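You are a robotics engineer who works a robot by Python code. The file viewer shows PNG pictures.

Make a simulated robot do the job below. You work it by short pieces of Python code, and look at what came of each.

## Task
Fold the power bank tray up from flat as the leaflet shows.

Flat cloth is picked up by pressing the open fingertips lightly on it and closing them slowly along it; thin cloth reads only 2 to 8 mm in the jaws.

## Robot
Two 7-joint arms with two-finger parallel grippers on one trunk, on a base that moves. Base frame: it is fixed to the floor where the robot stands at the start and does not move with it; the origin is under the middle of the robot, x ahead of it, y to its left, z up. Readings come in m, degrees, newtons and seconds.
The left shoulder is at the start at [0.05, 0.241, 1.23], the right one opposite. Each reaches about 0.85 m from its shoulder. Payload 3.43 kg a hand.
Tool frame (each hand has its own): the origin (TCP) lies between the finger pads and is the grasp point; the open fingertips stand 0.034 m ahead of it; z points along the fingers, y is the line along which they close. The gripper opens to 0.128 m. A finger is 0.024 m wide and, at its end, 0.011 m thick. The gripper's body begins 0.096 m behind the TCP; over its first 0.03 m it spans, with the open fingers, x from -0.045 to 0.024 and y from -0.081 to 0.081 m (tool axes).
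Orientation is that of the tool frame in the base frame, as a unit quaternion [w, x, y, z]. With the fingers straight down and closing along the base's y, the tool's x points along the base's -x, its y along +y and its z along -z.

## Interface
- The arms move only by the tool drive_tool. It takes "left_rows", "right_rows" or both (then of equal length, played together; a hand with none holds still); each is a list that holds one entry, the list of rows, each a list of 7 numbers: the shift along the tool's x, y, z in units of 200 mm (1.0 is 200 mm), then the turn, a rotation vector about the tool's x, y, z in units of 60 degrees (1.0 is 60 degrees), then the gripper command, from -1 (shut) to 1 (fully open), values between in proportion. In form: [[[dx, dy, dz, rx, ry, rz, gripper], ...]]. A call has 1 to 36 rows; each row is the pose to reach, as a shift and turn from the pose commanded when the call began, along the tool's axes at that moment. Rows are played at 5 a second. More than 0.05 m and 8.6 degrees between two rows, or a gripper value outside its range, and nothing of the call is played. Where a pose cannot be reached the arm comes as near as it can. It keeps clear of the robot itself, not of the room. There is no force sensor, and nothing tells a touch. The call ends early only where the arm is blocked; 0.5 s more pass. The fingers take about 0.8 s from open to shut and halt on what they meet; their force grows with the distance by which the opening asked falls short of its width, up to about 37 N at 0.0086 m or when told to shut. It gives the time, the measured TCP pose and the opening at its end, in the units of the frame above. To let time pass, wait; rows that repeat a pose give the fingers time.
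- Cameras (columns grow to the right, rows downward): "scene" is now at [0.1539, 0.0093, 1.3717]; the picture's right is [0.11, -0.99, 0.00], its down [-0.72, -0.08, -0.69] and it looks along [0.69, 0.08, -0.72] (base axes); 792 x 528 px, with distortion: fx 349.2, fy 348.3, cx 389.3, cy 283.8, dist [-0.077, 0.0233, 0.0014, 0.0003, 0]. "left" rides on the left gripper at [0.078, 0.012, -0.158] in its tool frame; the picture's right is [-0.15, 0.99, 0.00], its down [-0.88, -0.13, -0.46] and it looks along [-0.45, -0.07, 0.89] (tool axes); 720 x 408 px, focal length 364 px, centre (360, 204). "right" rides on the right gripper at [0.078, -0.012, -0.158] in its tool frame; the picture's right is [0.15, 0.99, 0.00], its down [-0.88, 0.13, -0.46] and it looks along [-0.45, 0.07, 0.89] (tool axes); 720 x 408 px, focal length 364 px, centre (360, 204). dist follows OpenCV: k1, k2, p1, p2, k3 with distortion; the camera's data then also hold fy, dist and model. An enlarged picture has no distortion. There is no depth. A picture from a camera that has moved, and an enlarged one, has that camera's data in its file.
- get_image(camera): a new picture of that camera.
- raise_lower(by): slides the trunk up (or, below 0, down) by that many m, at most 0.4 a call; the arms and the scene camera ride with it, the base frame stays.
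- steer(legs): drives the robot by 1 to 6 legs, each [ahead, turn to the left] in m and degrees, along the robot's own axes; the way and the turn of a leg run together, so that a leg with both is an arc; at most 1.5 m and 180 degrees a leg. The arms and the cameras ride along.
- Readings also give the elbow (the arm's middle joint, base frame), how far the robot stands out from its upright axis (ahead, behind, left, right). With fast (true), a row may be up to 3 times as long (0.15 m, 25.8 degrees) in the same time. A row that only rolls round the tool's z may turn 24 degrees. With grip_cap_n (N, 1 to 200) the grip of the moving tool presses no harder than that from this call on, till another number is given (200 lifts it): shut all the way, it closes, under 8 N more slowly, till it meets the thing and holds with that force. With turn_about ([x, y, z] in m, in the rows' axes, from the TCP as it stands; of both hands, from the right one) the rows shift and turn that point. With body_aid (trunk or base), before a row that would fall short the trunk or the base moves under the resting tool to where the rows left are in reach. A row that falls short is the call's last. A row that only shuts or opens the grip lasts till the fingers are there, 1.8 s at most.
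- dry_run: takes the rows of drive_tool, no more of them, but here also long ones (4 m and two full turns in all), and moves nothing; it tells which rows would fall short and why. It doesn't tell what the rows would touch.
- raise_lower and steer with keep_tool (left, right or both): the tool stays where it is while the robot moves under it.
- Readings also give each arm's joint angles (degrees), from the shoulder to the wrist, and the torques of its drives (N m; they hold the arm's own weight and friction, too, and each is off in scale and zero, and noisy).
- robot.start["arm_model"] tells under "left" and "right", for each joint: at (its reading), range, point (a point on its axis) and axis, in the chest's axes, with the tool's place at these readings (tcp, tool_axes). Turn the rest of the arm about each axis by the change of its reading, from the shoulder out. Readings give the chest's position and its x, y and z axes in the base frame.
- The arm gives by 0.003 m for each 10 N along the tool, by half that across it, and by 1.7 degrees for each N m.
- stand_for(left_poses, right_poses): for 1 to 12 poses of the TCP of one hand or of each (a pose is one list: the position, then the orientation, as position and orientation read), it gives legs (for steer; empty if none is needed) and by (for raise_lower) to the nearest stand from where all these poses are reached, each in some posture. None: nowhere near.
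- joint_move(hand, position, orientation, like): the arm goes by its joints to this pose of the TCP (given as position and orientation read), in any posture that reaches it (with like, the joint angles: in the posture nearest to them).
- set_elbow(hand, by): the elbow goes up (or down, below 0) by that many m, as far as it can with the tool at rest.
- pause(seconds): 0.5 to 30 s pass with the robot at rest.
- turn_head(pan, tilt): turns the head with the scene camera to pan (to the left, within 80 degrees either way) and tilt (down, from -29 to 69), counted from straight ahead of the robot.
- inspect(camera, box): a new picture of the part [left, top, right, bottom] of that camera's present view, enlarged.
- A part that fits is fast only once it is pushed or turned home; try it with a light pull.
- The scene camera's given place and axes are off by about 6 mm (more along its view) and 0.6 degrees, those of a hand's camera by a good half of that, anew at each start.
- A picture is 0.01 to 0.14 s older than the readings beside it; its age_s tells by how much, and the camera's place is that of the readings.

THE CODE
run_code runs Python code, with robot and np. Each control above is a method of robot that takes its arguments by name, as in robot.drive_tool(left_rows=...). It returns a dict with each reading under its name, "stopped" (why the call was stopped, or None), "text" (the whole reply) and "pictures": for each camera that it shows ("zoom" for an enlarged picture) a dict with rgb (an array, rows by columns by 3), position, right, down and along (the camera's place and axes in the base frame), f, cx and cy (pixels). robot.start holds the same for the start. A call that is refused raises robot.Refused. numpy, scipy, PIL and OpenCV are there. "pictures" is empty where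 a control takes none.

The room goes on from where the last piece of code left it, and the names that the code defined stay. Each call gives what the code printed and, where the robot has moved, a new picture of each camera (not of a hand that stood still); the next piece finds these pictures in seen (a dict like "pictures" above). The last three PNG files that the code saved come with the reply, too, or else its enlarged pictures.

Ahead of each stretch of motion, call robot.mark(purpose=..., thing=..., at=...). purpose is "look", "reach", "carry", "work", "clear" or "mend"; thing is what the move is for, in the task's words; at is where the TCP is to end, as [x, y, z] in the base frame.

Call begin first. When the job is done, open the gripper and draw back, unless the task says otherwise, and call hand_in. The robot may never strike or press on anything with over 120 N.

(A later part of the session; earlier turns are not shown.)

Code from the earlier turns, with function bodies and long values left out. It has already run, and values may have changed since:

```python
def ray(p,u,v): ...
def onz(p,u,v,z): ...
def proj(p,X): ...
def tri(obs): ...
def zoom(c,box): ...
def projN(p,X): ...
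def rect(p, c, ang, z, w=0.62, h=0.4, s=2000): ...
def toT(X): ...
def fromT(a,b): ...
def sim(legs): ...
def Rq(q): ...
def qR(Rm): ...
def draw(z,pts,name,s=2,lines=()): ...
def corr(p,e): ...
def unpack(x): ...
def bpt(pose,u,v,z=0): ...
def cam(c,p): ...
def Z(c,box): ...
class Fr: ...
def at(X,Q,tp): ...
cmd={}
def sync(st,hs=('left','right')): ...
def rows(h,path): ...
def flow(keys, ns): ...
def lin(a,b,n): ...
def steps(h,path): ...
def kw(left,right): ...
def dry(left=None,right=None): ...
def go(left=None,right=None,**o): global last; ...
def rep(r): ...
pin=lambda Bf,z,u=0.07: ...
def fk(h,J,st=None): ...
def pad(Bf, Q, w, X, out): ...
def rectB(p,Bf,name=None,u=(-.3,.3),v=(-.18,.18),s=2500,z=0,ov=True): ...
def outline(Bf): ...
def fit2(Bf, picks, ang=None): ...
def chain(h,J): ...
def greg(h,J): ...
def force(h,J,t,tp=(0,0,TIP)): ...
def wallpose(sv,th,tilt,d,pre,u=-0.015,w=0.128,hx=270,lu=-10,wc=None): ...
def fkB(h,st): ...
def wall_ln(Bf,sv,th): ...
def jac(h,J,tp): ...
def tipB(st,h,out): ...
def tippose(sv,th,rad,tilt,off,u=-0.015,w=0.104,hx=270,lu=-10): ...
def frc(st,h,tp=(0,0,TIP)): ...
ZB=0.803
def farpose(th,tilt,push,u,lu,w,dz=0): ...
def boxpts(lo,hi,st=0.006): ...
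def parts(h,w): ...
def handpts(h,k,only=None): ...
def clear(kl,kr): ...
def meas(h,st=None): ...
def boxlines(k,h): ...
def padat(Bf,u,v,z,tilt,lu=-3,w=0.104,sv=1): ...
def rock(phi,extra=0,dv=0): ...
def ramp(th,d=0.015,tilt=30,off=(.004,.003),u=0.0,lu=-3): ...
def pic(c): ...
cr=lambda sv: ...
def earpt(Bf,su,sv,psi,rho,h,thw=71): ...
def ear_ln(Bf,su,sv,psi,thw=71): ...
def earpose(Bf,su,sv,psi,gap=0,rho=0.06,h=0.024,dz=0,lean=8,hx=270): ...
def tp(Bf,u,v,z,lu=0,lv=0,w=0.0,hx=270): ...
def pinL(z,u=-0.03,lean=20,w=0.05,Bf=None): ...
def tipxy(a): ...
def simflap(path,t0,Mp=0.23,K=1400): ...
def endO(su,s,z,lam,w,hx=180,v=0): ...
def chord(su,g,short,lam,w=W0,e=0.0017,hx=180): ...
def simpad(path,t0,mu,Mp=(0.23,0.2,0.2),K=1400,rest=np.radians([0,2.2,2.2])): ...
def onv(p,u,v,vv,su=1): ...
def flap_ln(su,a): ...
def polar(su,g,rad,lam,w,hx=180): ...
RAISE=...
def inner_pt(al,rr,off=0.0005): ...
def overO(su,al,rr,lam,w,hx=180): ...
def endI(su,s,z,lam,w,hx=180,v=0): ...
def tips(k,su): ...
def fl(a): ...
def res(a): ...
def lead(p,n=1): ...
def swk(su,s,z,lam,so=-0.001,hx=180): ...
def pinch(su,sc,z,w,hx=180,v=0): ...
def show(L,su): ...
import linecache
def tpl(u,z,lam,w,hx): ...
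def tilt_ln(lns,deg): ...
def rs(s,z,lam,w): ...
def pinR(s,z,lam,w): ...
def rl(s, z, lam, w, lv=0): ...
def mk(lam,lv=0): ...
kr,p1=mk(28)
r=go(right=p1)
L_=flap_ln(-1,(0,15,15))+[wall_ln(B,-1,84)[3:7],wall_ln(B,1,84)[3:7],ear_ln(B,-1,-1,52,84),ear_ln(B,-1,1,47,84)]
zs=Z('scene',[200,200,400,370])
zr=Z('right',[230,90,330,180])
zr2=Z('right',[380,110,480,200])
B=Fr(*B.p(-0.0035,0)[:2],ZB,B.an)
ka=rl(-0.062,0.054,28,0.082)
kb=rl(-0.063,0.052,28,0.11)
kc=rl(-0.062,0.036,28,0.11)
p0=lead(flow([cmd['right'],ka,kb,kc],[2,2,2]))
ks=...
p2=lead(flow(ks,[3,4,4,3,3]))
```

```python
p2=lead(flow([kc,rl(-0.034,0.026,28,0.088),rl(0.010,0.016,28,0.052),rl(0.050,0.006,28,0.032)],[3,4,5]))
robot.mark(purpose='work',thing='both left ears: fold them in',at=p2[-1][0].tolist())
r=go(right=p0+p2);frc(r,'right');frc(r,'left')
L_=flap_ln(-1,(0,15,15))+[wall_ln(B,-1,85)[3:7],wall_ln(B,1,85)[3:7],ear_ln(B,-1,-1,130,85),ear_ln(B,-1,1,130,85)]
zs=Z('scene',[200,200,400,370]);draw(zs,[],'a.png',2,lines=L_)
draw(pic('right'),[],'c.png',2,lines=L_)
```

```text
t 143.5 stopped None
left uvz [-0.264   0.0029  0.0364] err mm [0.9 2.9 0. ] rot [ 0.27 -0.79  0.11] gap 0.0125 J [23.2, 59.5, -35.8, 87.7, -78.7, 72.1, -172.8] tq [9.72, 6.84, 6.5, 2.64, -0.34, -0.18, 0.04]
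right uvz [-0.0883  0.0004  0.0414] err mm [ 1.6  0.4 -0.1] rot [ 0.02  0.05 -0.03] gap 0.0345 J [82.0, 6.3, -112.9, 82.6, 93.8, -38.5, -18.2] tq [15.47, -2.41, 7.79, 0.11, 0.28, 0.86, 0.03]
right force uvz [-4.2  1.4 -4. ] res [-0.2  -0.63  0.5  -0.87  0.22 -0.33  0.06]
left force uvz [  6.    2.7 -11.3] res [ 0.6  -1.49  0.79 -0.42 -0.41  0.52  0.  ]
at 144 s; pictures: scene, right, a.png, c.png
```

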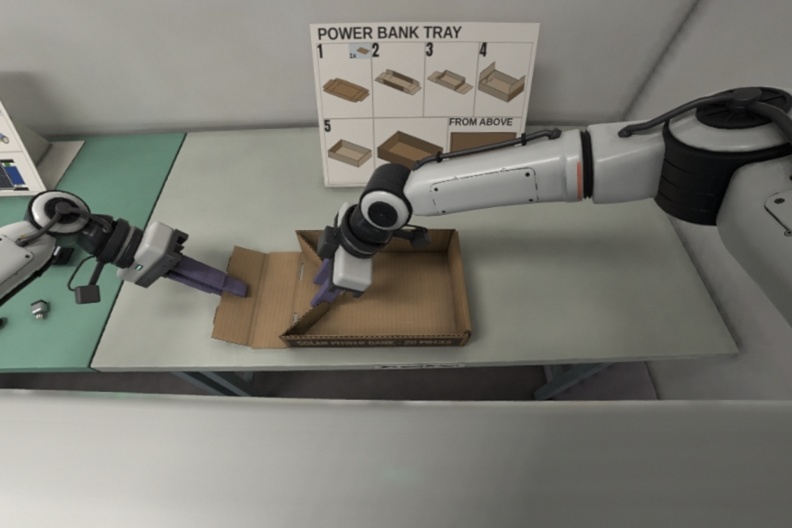

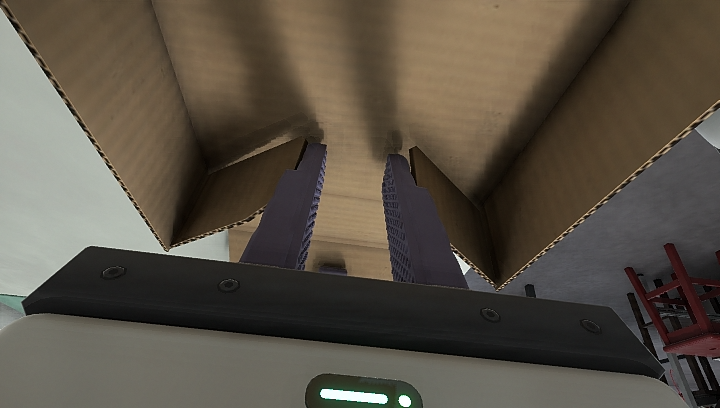

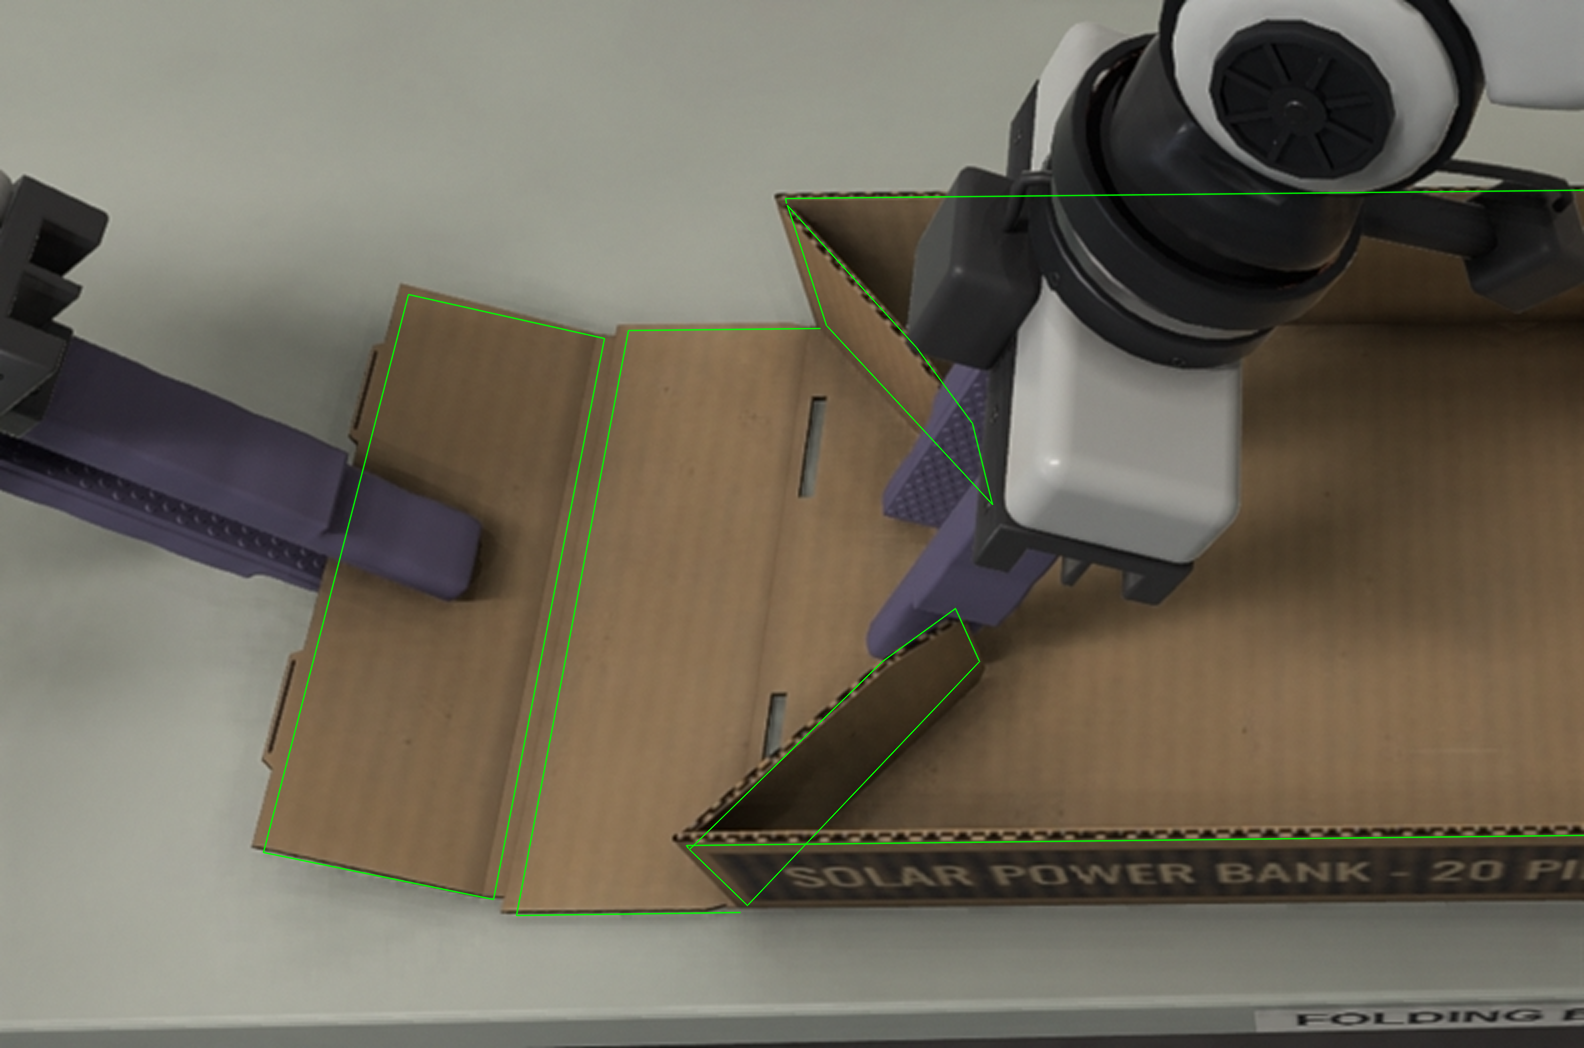

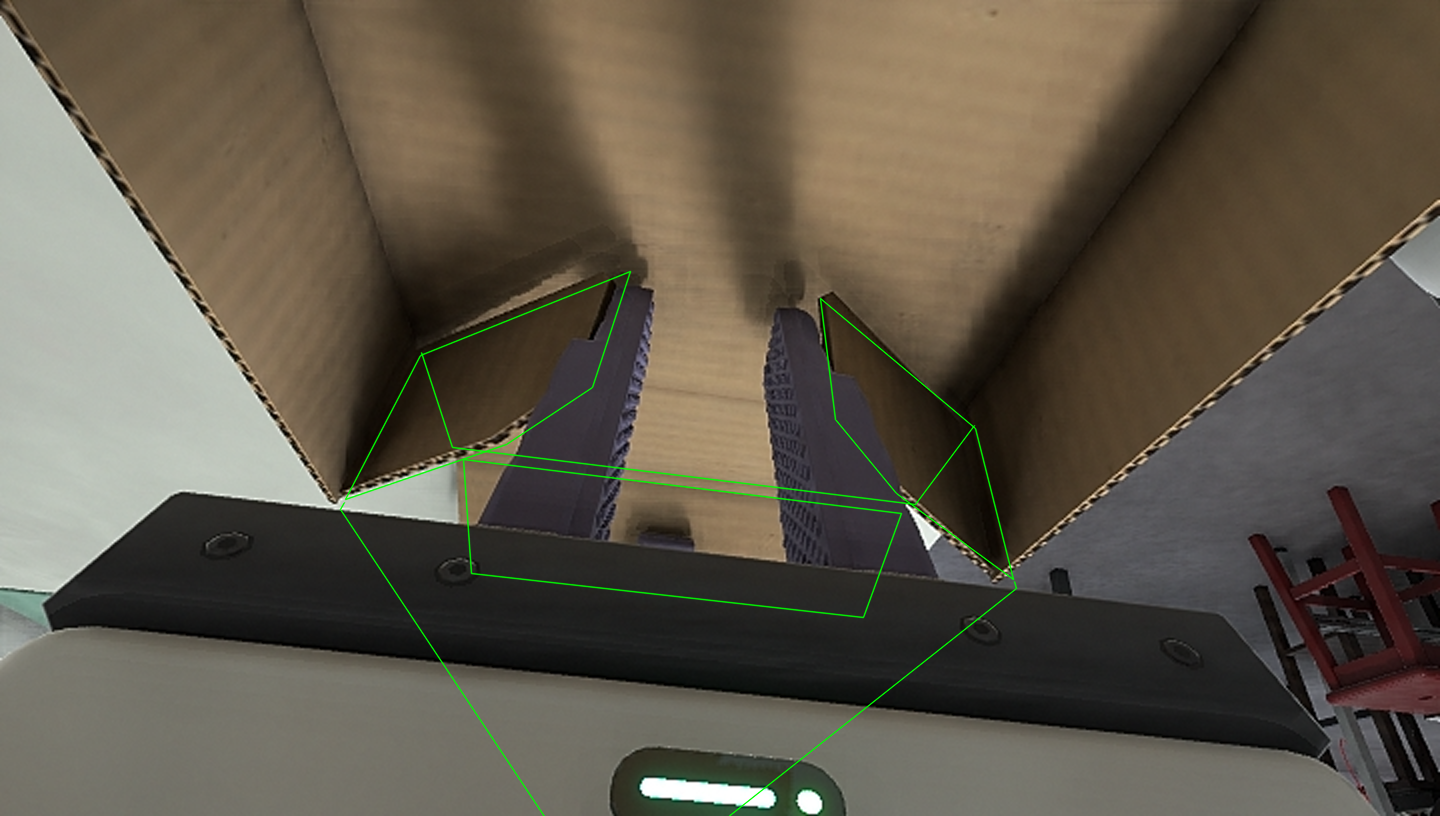

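```python
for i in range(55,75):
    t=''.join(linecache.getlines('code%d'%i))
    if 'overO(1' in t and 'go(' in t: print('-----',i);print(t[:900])
kP=rl(0.0665,-0.009,28,0.032);kP2=rl(0.0665,-0.009,37,0.0)
pR=flow([cmd['right'],rl(0.066,0.003,28,0.032),kP],[3,3])
kl=[cmd['left'],endO(-1,-0.1030,0.008,37,0.035),endO(-1,-0.104,0.022,36,0.055),endO(-1,-0.100,0.038,35,0.062),endO(-1,-0.089,0.058,35,0.062)]
pL=[cmd['left']]*6+lead(flow(kl,[2,2,2,2])+[polar(-1,g,rad,lam,min(w,.06)) for g,rad,lam,w in RAISE[:-1]])
pR=pR+[kP]*(len(pL)-6-4);pR+=lin(kP,kP2,4)
print(len(pL),min(clear(a,b) for a,b in zip(pL,pR)))
ov=[overO(-1,al,rr,lam,0.03) for al,rr,lam in ((12,.0425,30),(25,.041,29),(38,.039,28),(52,.0375,26),(65,.035,25))]+[endO(-1,0.0365,0.0735,26,0.028)]
print([clear(k,kP2) for k in ov])
dry(pL+ov,pR+[kP2]*len(ov))
```

```text
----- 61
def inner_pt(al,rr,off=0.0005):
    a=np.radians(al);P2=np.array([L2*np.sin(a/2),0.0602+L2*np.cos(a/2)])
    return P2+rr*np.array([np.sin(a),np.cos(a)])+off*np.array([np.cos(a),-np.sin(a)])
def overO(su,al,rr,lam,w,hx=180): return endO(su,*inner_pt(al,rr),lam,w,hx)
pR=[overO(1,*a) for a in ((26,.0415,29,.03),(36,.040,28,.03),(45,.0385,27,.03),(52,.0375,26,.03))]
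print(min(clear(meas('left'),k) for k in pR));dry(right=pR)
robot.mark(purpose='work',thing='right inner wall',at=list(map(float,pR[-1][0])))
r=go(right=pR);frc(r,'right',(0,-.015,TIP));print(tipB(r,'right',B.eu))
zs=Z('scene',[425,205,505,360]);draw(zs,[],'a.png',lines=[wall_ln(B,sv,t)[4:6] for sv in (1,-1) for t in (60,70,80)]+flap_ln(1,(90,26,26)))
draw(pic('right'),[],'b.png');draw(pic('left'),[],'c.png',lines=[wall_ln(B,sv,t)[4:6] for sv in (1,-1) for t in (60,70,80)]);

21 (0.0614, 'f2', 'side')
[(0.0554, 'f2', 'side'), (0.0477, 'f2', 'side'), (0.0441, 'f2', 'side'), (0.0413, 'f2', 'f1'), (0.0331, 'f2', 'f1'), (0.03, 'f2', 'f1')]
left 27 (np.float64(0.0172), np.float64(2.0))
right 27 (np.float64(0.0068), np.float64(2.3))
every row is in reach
at 144 s; pictures: scene
```

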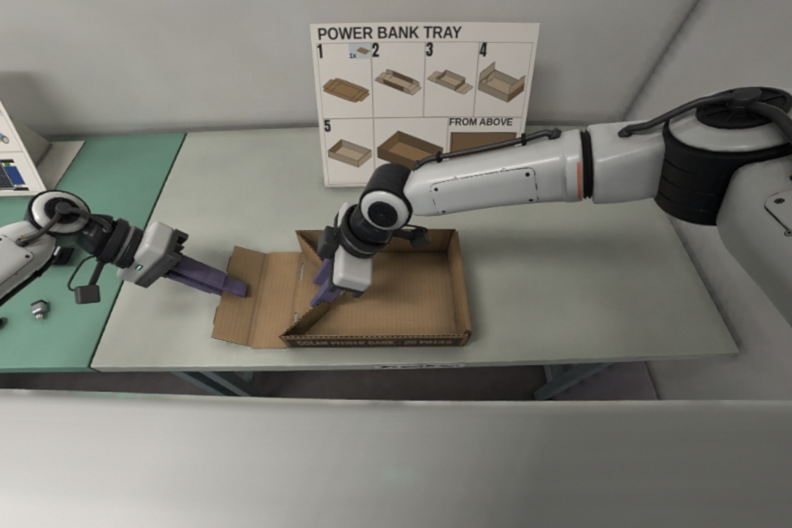

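```python
robot.mark(purpose='work',thing='floor of the tray: hold it down, both left ears held in',at=kP[0].tolist())
r=go(right=pR[:6]);frc(r,'right');frc(r,'left')
zs=Z('scene',[200,200,400,370]);draw(zs,[],'a.png',1.5,lines=flap_ln(-1,(0,15,15)))
```

```text
t 144.9 stopped None
left uvz [-0.2637  0.0028  0.0367] err mm [1.2 2.8 0.3] rot [ 0.33 -0.65 -0.01] gap 0.0128 J [23.3, 59.4, -35.9, 87.6, -78.9, 72.0, -172.9] tq [10.48, 6.54, 6.55, 2.36, -0.2, 0.28, -0.04]
right uvz [-0.0719 -0.0015  0.0351] err mm [ 1.5 -1.5  8.6] rot [0.27 0.51 0.  ] gap 0.0313 J [81.2, 9.0, -113.0, 84.2, 92.9, -37.6, -19.3] tq [8.25, -0.94, 1.55, -1.4, -0.34, -0.18, -0.17]
right force uvz [ -8.5   4.3 -24.4] res [-0.93  0.52  0.77 -0.67  0.38 -0.09 -0.14]
left force uvz [ 5.6  1.7 -9.9] res [ 1.24 -2.02  0.71 -0.93 -0.46  0.72 -0.08]
at 145 s; pictures: scene, right, a.png
```

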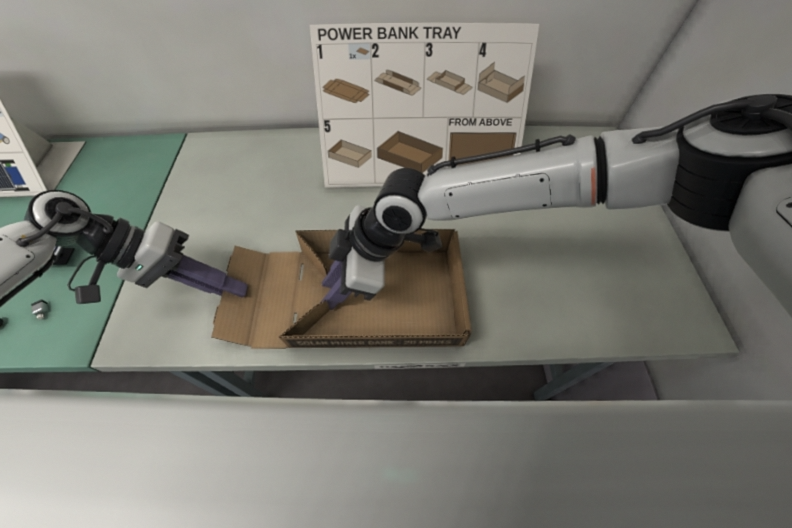

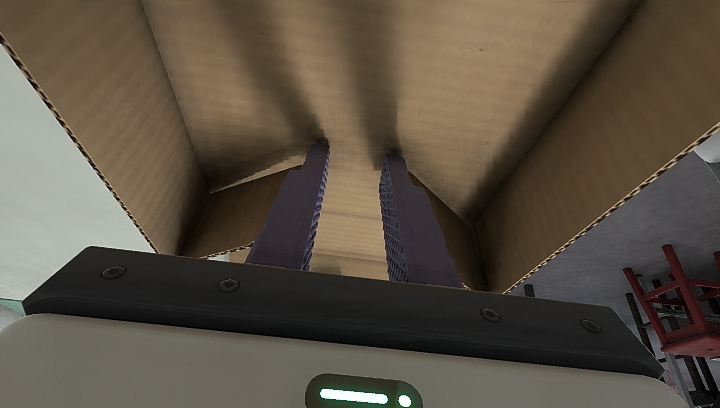

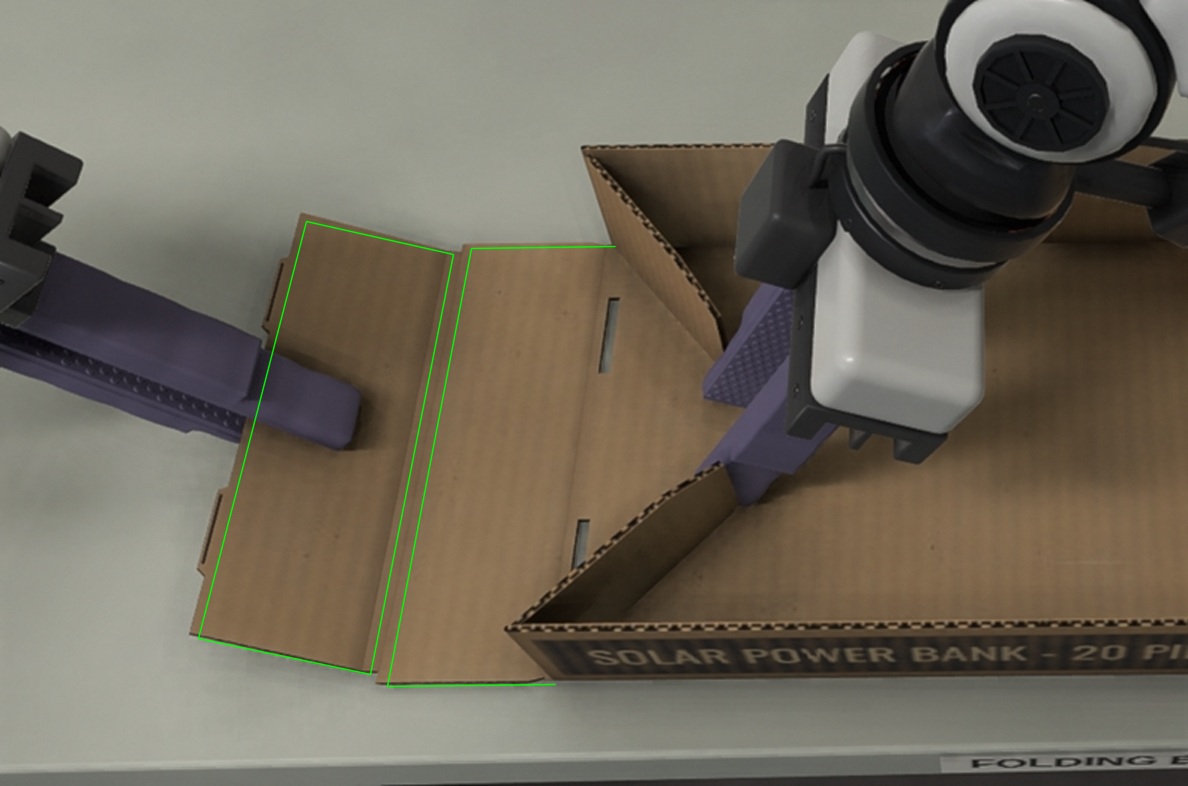

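```python
Bp=B;B=Fr(*B.p(-0.001,0)[:2],ZB,B.an)
kl=[cmd['left'],endO(-1,-0.1020,0.008,37,0.035),endO(-1,-0.104,0.022,36,0.055),endO(-1,-0.100,0.038,35,0.060),endO(-1,-0.089,0.058,35,0.060)]
pL=lead(flow(kl,[2,2,2,2])+[polar(-1,g,rad,lam,min(w,.06)) for g,rad,lam,w in RAISE[:-1]])
pR=[kP]*(len(pL)-4)+lin(kP,kP2,4);pL+=[pL[-1]];pR+=[kP2]
dry(pL,pR)
robot.mark(purpose='work',thing='left end wall: fold it up',at=pL[-1][0].tolist())
r=go(pL,pR);frc(r,'right');frc(r,'left');print(tips(meas('left'),-1))
L_=flap_ln(-1,(82,12,12))+[wall_ln(B,-1,84)[3:7],wall_ln(B,1,84)[3:7]]
zs=Z('scene',[230,190,400,370]);draw(zs,[],'a.png',2,lines=L_)
draw(pic('right'),[],'c.png',2,lines=L_)
```

```text
left 16 (np.float64(0.0172), np.float64(1.0))
right 16 (np.float64(0.0014), np.float64(2.3))
every row is in reach
t 149.2 stopped None
left uvz [-0.1469 -0.0005  0.1436] err mm [-1.2 -0.5 -1.8] rot [0.15 0.13 0.19] gap 0.0299 J [40.9, 52.5, -42.1, 110.2, -93.5, 82.3, -134.8] tq [14.14, 2.88, 8.37, 3.46, 0.41, -0.48, -0.04]
right uvz [-0.0679  0.0005  0.0338] err mm [-1.   0.5  8.6] rot [ 0.46  0.91 -0.04] gap 0.0 J [75.7, 15.6, -109.5, 86.2, 95.1, -30.8, -28.6] tq [9.47, 0.14, 0.89, -0.27, -0.28, -1.18, 0.0]
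right force uvz [ -3.4   1.8 -18.8] res [-0.38  0.14  0.32 -0.33  0.24 -0.05  0.03]
left force uvz [ 4.4  0.9 -2.8] res [ 0.62 -1.89  0.37 -0.01 -0.39  0.6  -0.07]
[0.0026 0.1067 0.0285 0.1216]
at 149 s; pictures: scene, right, left, a.png, c.png
```

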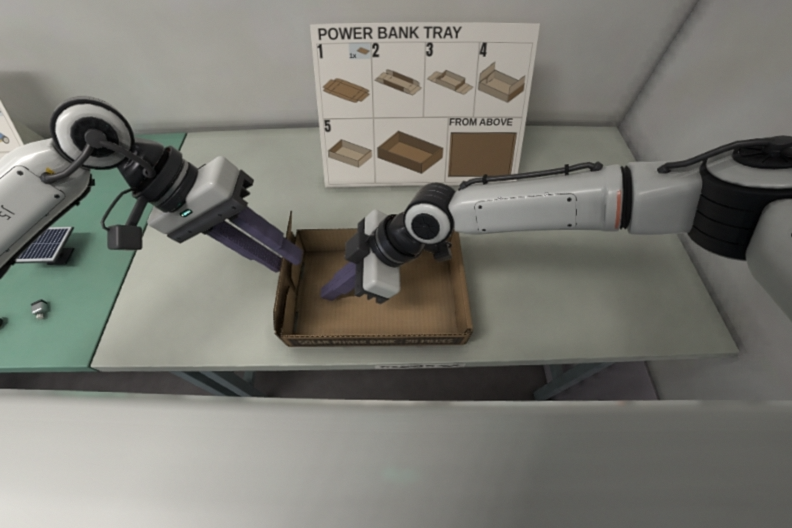

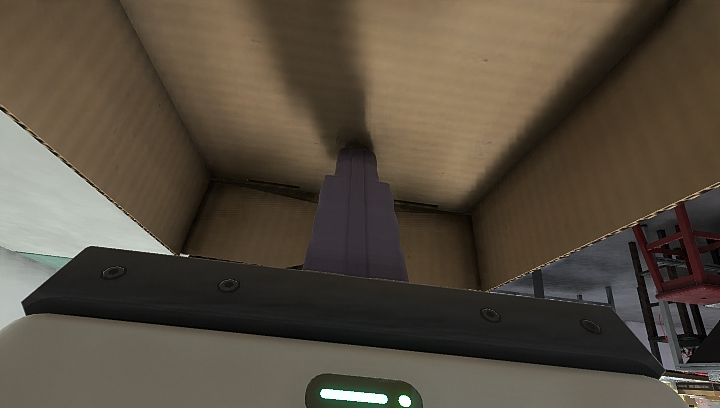

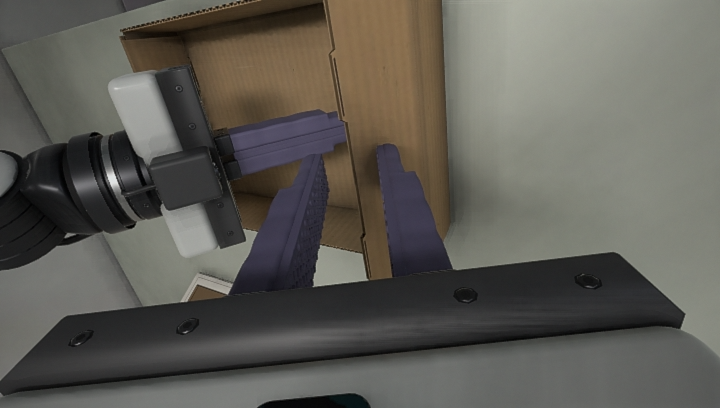

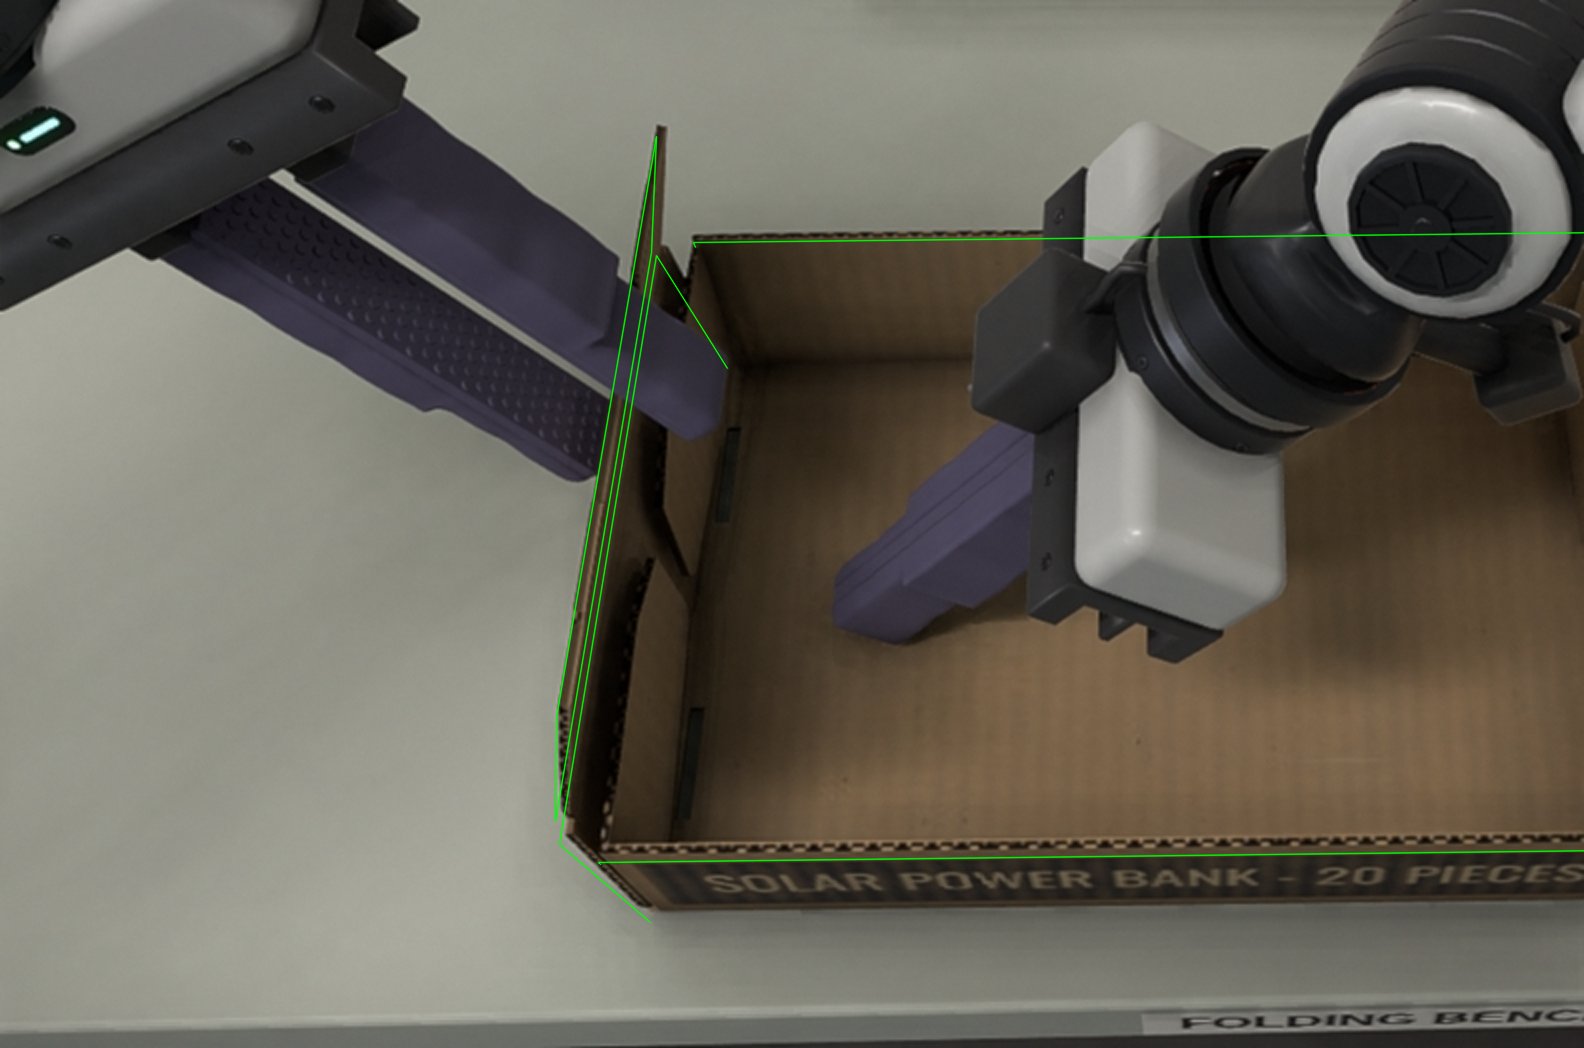

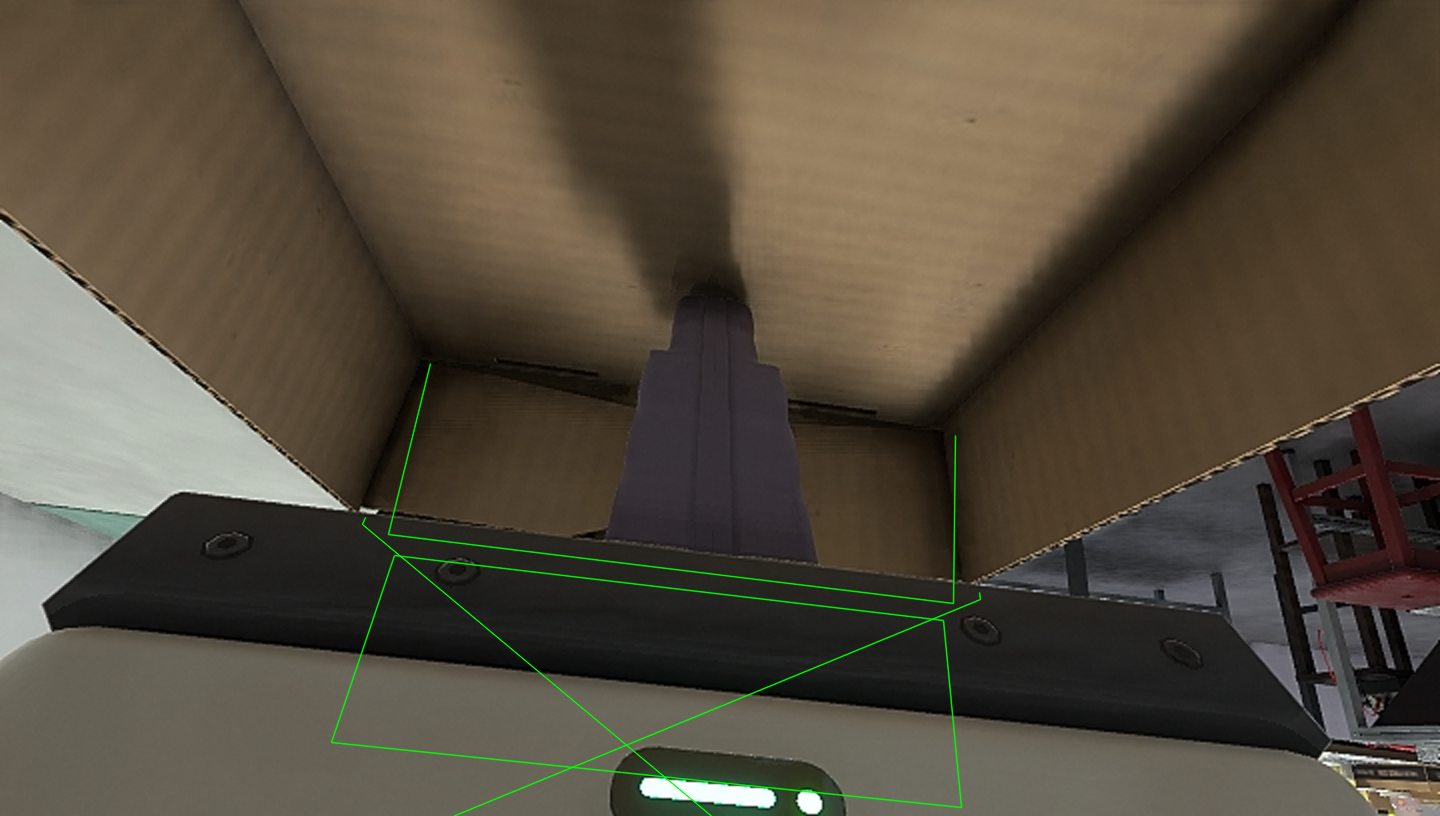

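```python
zs=Z('scene',[200,200,570,410]);rectB(zs,B,'a.png')
def endseq(su):
    ov=[polar(su,97,0.11,30,0.03)]+[overO(su,al,rr,lam,0.03) for al,rr,lam in ((26,.0415,29),(39,.0395,28),(52,.0375,27),(65,.035,27))]+[endO(su,0.036,0.0735,27,0.028)]
    tr=[endO(su,0.036,0.0725,27,0.005),endI(su,0.040,0.0745,7,0.005),endI(su,0.0405,0.0745,6,0.030),endI(su,0.0405,0.0742,12,0.053),endI(su,0.042,0.0715,25,0.050)]
    sw=[swk(su,0.0445,0.057,18),swk(su,0.040,0.042,8),swk(su,0.033,0.030,1),swk(su,0.027,0.018,0),swk(su,0.025,0.0115,0),pinch(su,0.0043,0.0115,0.0)]
    return ov,tr,sw
ov,tr,sw=endseq(-1)
print([clear(k,meas('right')) for k in tr+sw])
dry(left=ov+tr+sw)
```

```text
[(0.0357, 'f2', 'f1'), (0.0313, 'f2', 'f2'), (0.0308, 'f2', 'f1'), (0.0318, 'f2', 'f2'), (0.0321, 'f2', 'f1'), (0.0195, 'f2', 'f1'), (0.0116, 'f2', 'f1'), (0.0086, 'f2', 'f1'), (0.0056, 'f2', 'f1'), (0.0069, 'f2', 'f1'), (0.0186, 'body', 'side')]
left 17 (np.float64(0.0153), np.float64(20.0))
every row is in reach
at 149 s; pictures: scene, a.png
```

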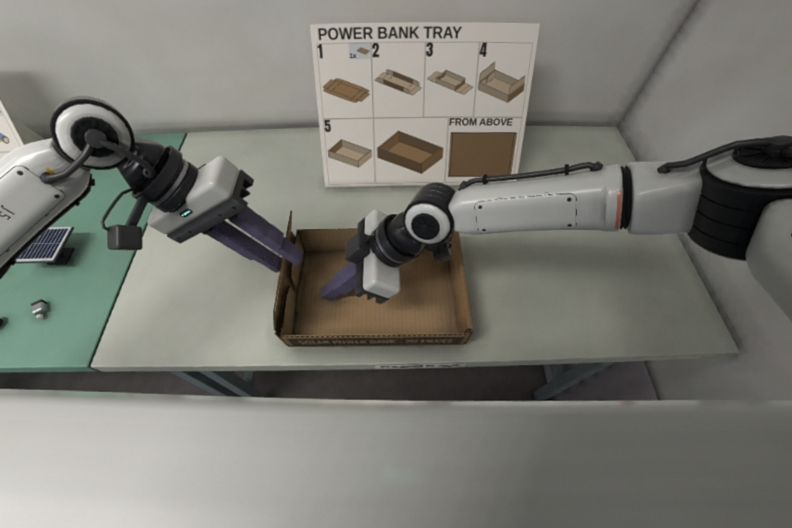

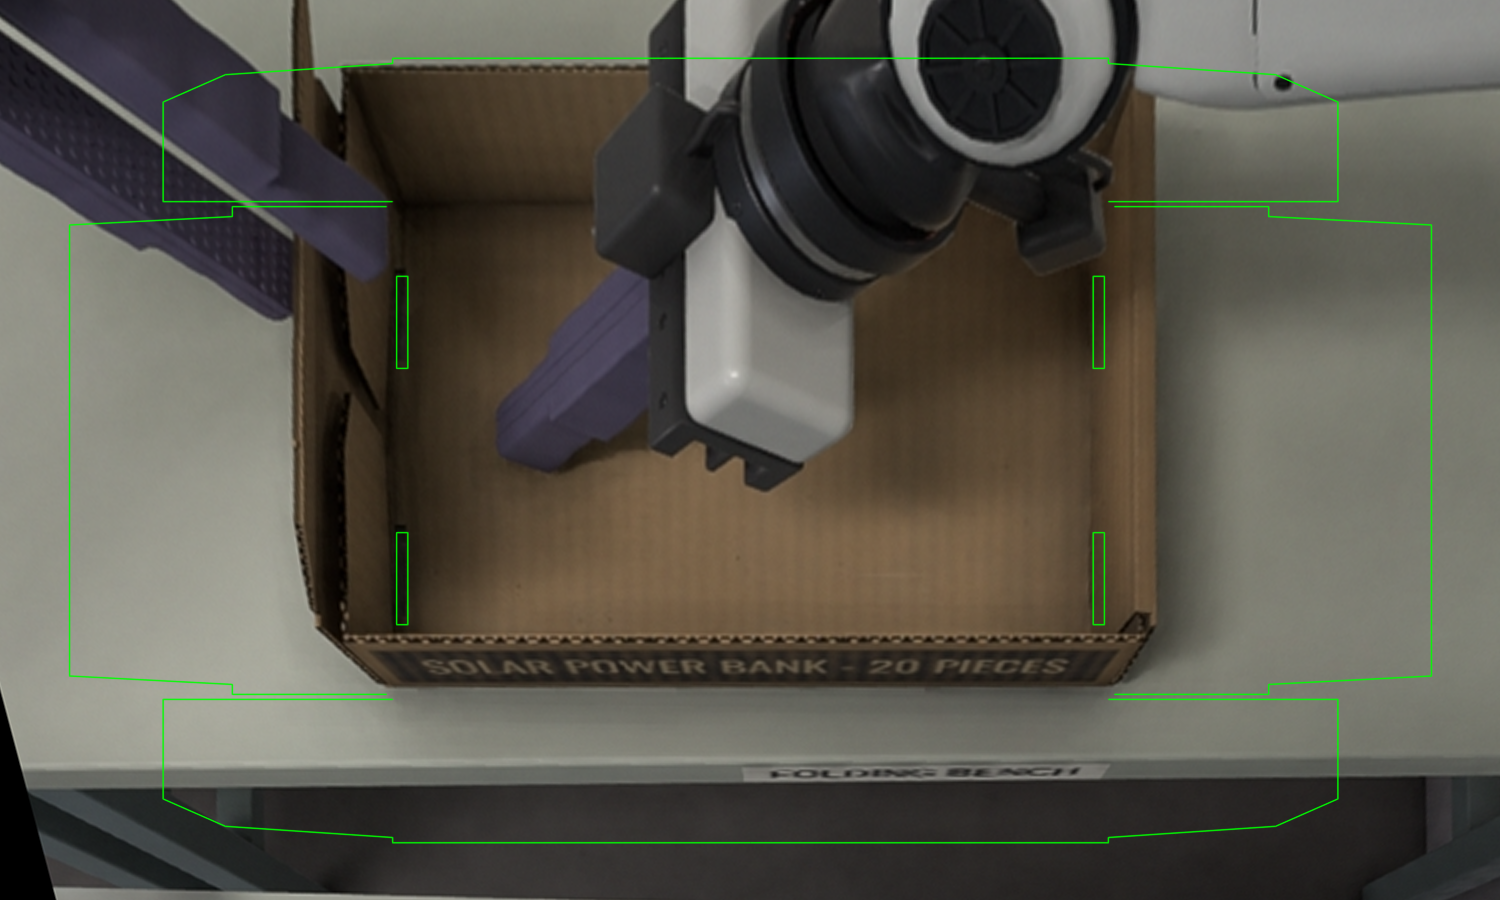

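```python
B=Fr(*B.p(-0.0004,0.0033)[:2],ZB,B.an)
ov,tr,sw=endseq(-1)
pL=flow([cmd['left']]+ov,[1,2,2,2,2,2])
dry(left=pL)
robot.mark(purpose='work',thing='left inner wall: fold it over the ears',at=pL[-1][0].tolist())
r=go(left=pL);frc(r,'right');frc(r,'left');print(tips(meas('left'),-1))
L_=flap_ln(-1,(90,38,38))+[wall_ln(B,-1,84)[3:7],wall_ln(B,1,84)[3:7]]
zs=Z('scene',[230,200,400,370]);draw(zs,[],'a.png',2,lines=L_)
draw(pic('left'),[],'c.png',2,lines=L_)
```

```text
left 11 (np.float64(0.0098), np.float64(0.6))
every row is in reach
t 152.6 stopped None
left uvz [-0.1126  0.0004  0.1118] err mm [-0.1  0.4  1.6] rot [ 0.32 -0.03 -0.01] gap 0.0279 J [42.0, 45.9, -47.8, 108.0, -101.4, 81.6, -131.3] tq [11.46, 2.44, 6.16, 2.84, 0.39, 0.38, 0.04]
right uvz [-0.0675 -0.0028  0.0338] err mm [-1.   0.5  8.6] rot [ 0.46  0.91 -0.04] gap 0.0 J [75.7, 15.6, -109.5, 86.2, 95.1, -30.7, -28.6] tq [9.28, -0.2, 0.76, -0.43, -0.33, -1.19, -0.03]
right force uvz [ -4.3   2.1 -19.8] res [-0.3   0.    0.33 -0.38  0.23 -0.1   0.  ]
left force uvz [ 3.7 -1.3 -8.3] res [-0.03 -1.51  0.67 -0.37 -0.2   0.47  0.01]
[0.0359 0.0752 0.0608 0.0879]
at 153 s; pictures: scene, left, a.png, c.png
```

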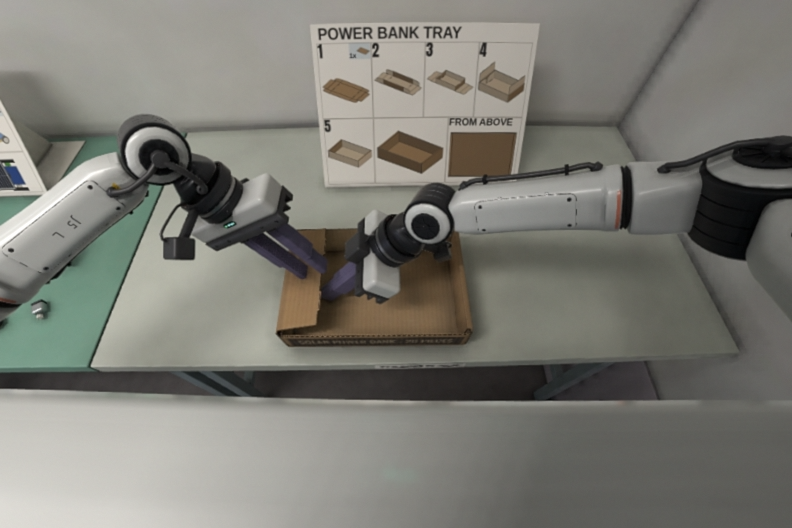

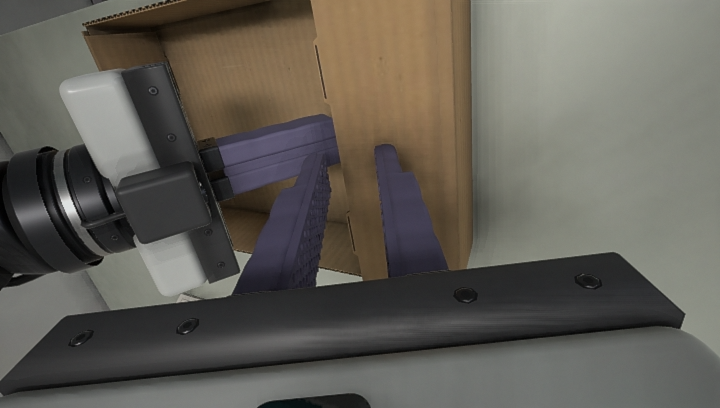

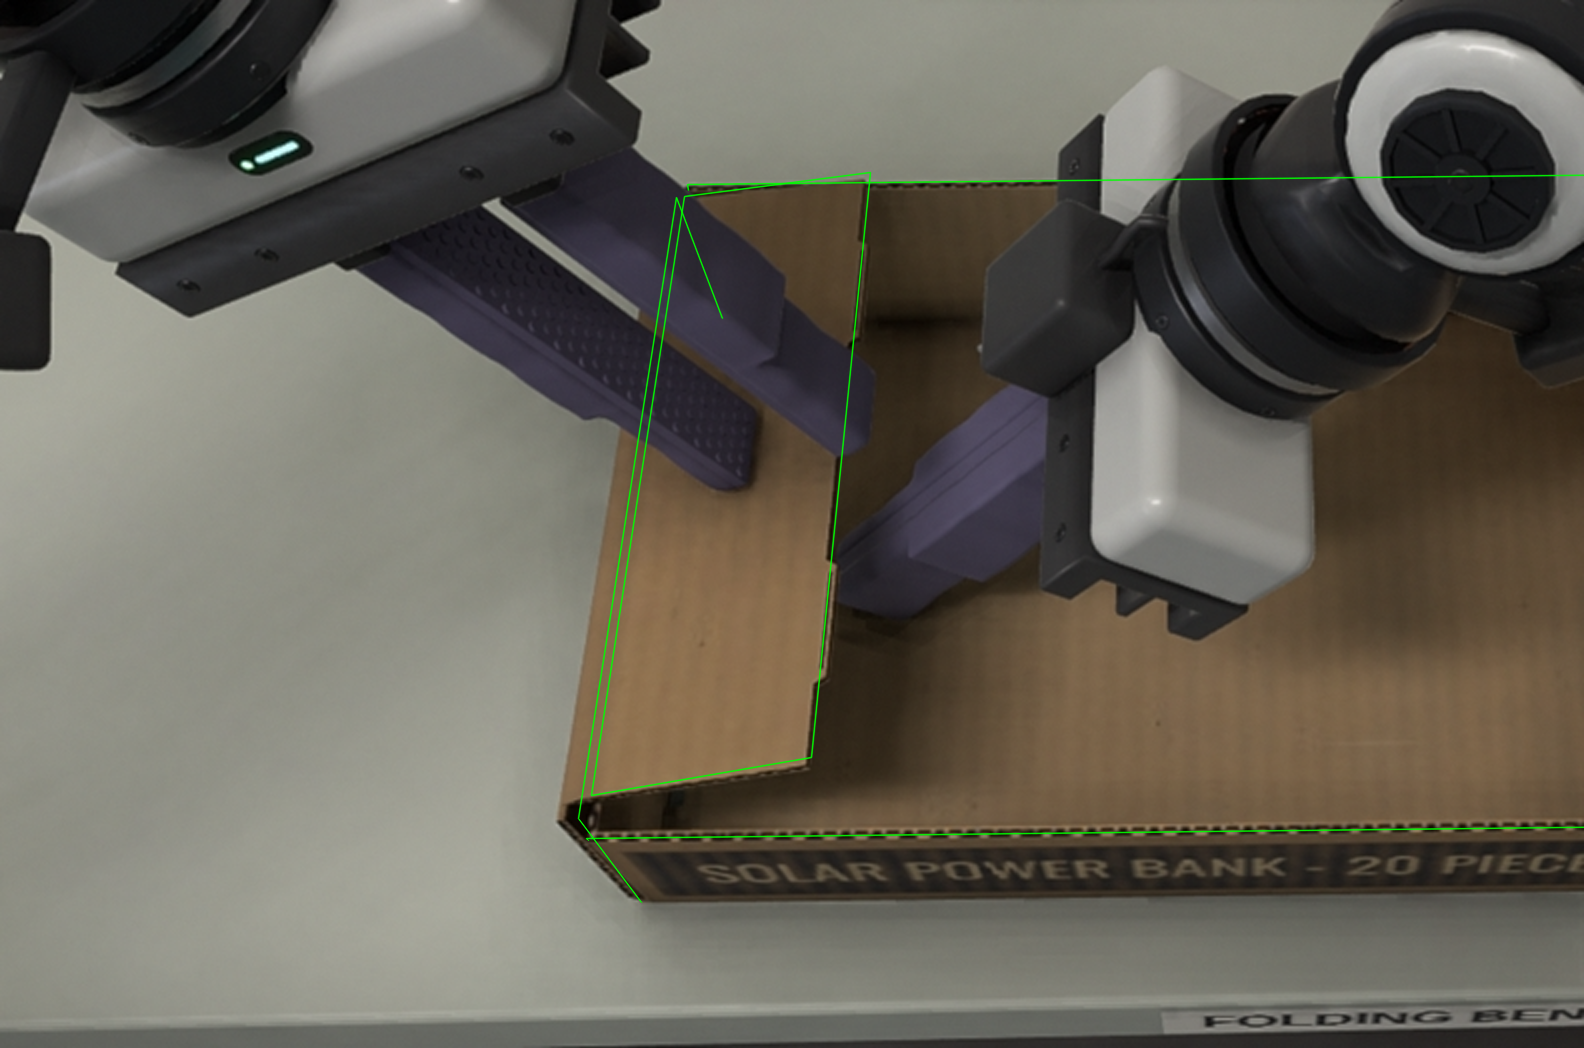

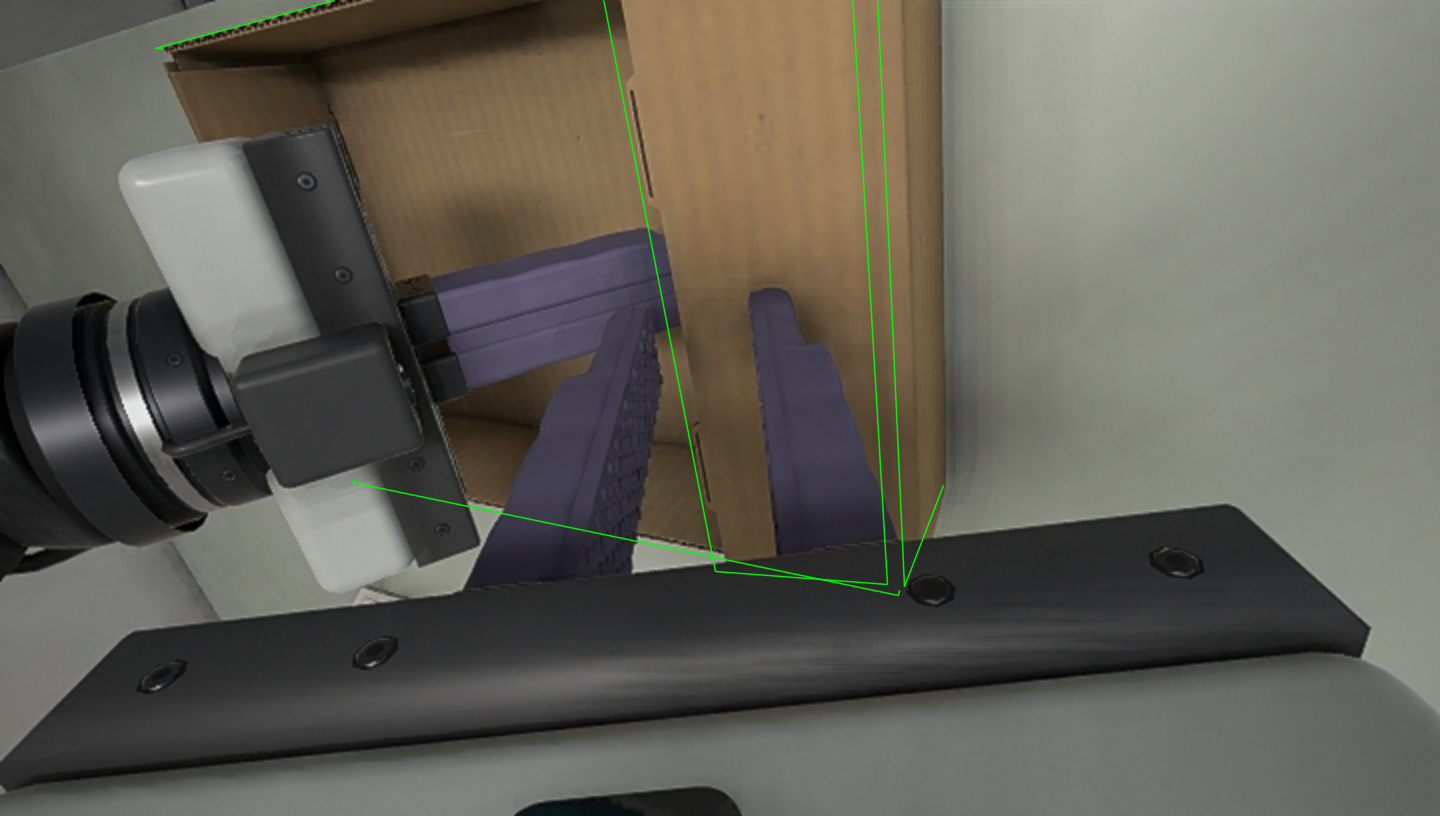

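```python
su=-1
tr=[endO(su,0.038,0.0728,27,0.005),endI(su,0.0422,0.0745,7,0.005),endI(su,0.0428,0.0745,6,0.032),endI(su,0.0428,0.0742,12,0.056),endI(su,0.0435,0.0705,24,0.0505)]
pL=lead(flow([cmd['left']]+tr,[5,4,4,4,4]))
kR=rl(0.165,-0.008,20,0.05)
pR=[cmd['right']]*len(pL)+flow([cmd['right'],rl(0.068,0.007,36,0.0),rl(0.115,0.014,28,0.03),rl(0.164,0.005,20,0.05),kR],[2,3,3,3])
pL+=[pL[-1]]*(len(pR)-len(pL))
print([tips(k,-1).tolist() for k in tr],[clear(k,kR) for k in sw])
dry(pL,pR)
robot.mark(purpose='work',thing='left inner wall: fold it over the ears, one finger behind the outer wall',at=tr[-1][0].tolist())
r=go(pL,pR);frc(r,'right');frc(r,'left');print(tips(meas('left'),-1))
L_=flap_ln(-1,(90,60,22))+[wall_ln(B,-1,84)[3:7],wall_ln(B,1,84)[3:7]]
zs=Z('scene',[230,200,400,370]);draw(zs,[],'a.png',2,lines=L_)
draw(pic('left'),[],'c.png',2,lines=L_)
```

```text
[[0.038, 0.0728, 0.0425, 0.0751], [0.0372, 0.0739, 0.0422, 0.0745], [0.011, 0.0712, 0.0428, 0.0745], [-0.012, 0.0626, 0.0428, 0.0742], [-0.0026, 0.05, 0.0435, 0.0705]] [(0.1, 'f2', 'f1'), (0.0789, 'body', 'side'), (0.0609, 'body', 'side'), (0.0603, 'body', 'side'), (0.0613, 'body', 'side'), (0.069, 'body', 'side')]
left 32 (np.float64(0.0045), np.float64(6.1))
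right 32 (np.float64(0.0169), np.float64(3.0))
every row is in reach
t 159.4 stopped None
left uvz [-1.398e-01  1.000e-04  1.003e-01] err mm [-0.8  0.1  9. ] rot [ 0.31 -0.04  0.1 ] gap 0.0501 J [42.5, 49.1, -49.4, 107.5, -101.2, 81.6, -133.2] tq [4.39, 2.83, 0.17, 0.32, -0.88, 0.31, -0.21]
right uvz [ 0.0206 -0.0015  0.0344] err mm [ 0.6 -1.5  6.4] rot [0.06 0.4  0.27] gap 0.0506 J [86.1, 18.9, -116.3, 92.3, 92.8, -43.4, -21.1] tq [10.06, -1.1, 2.66, -1.52, -0.64, 0.19, -0.05]
right force uvz [ -5.8   4.8 -21.2] res [-0.37 -0.34  0.52 -0.64  0.16 -0.25 -0.02]
left force uvz [  8.3   2.  -29.1] res [-0.14 -0.59  0.32  0.08 -0.15  0.19 -0.23]
[-0.0033  0.059   0.0425  0.0795]
at 159 s; pictures: scene, right, left, a.png, c.png
```

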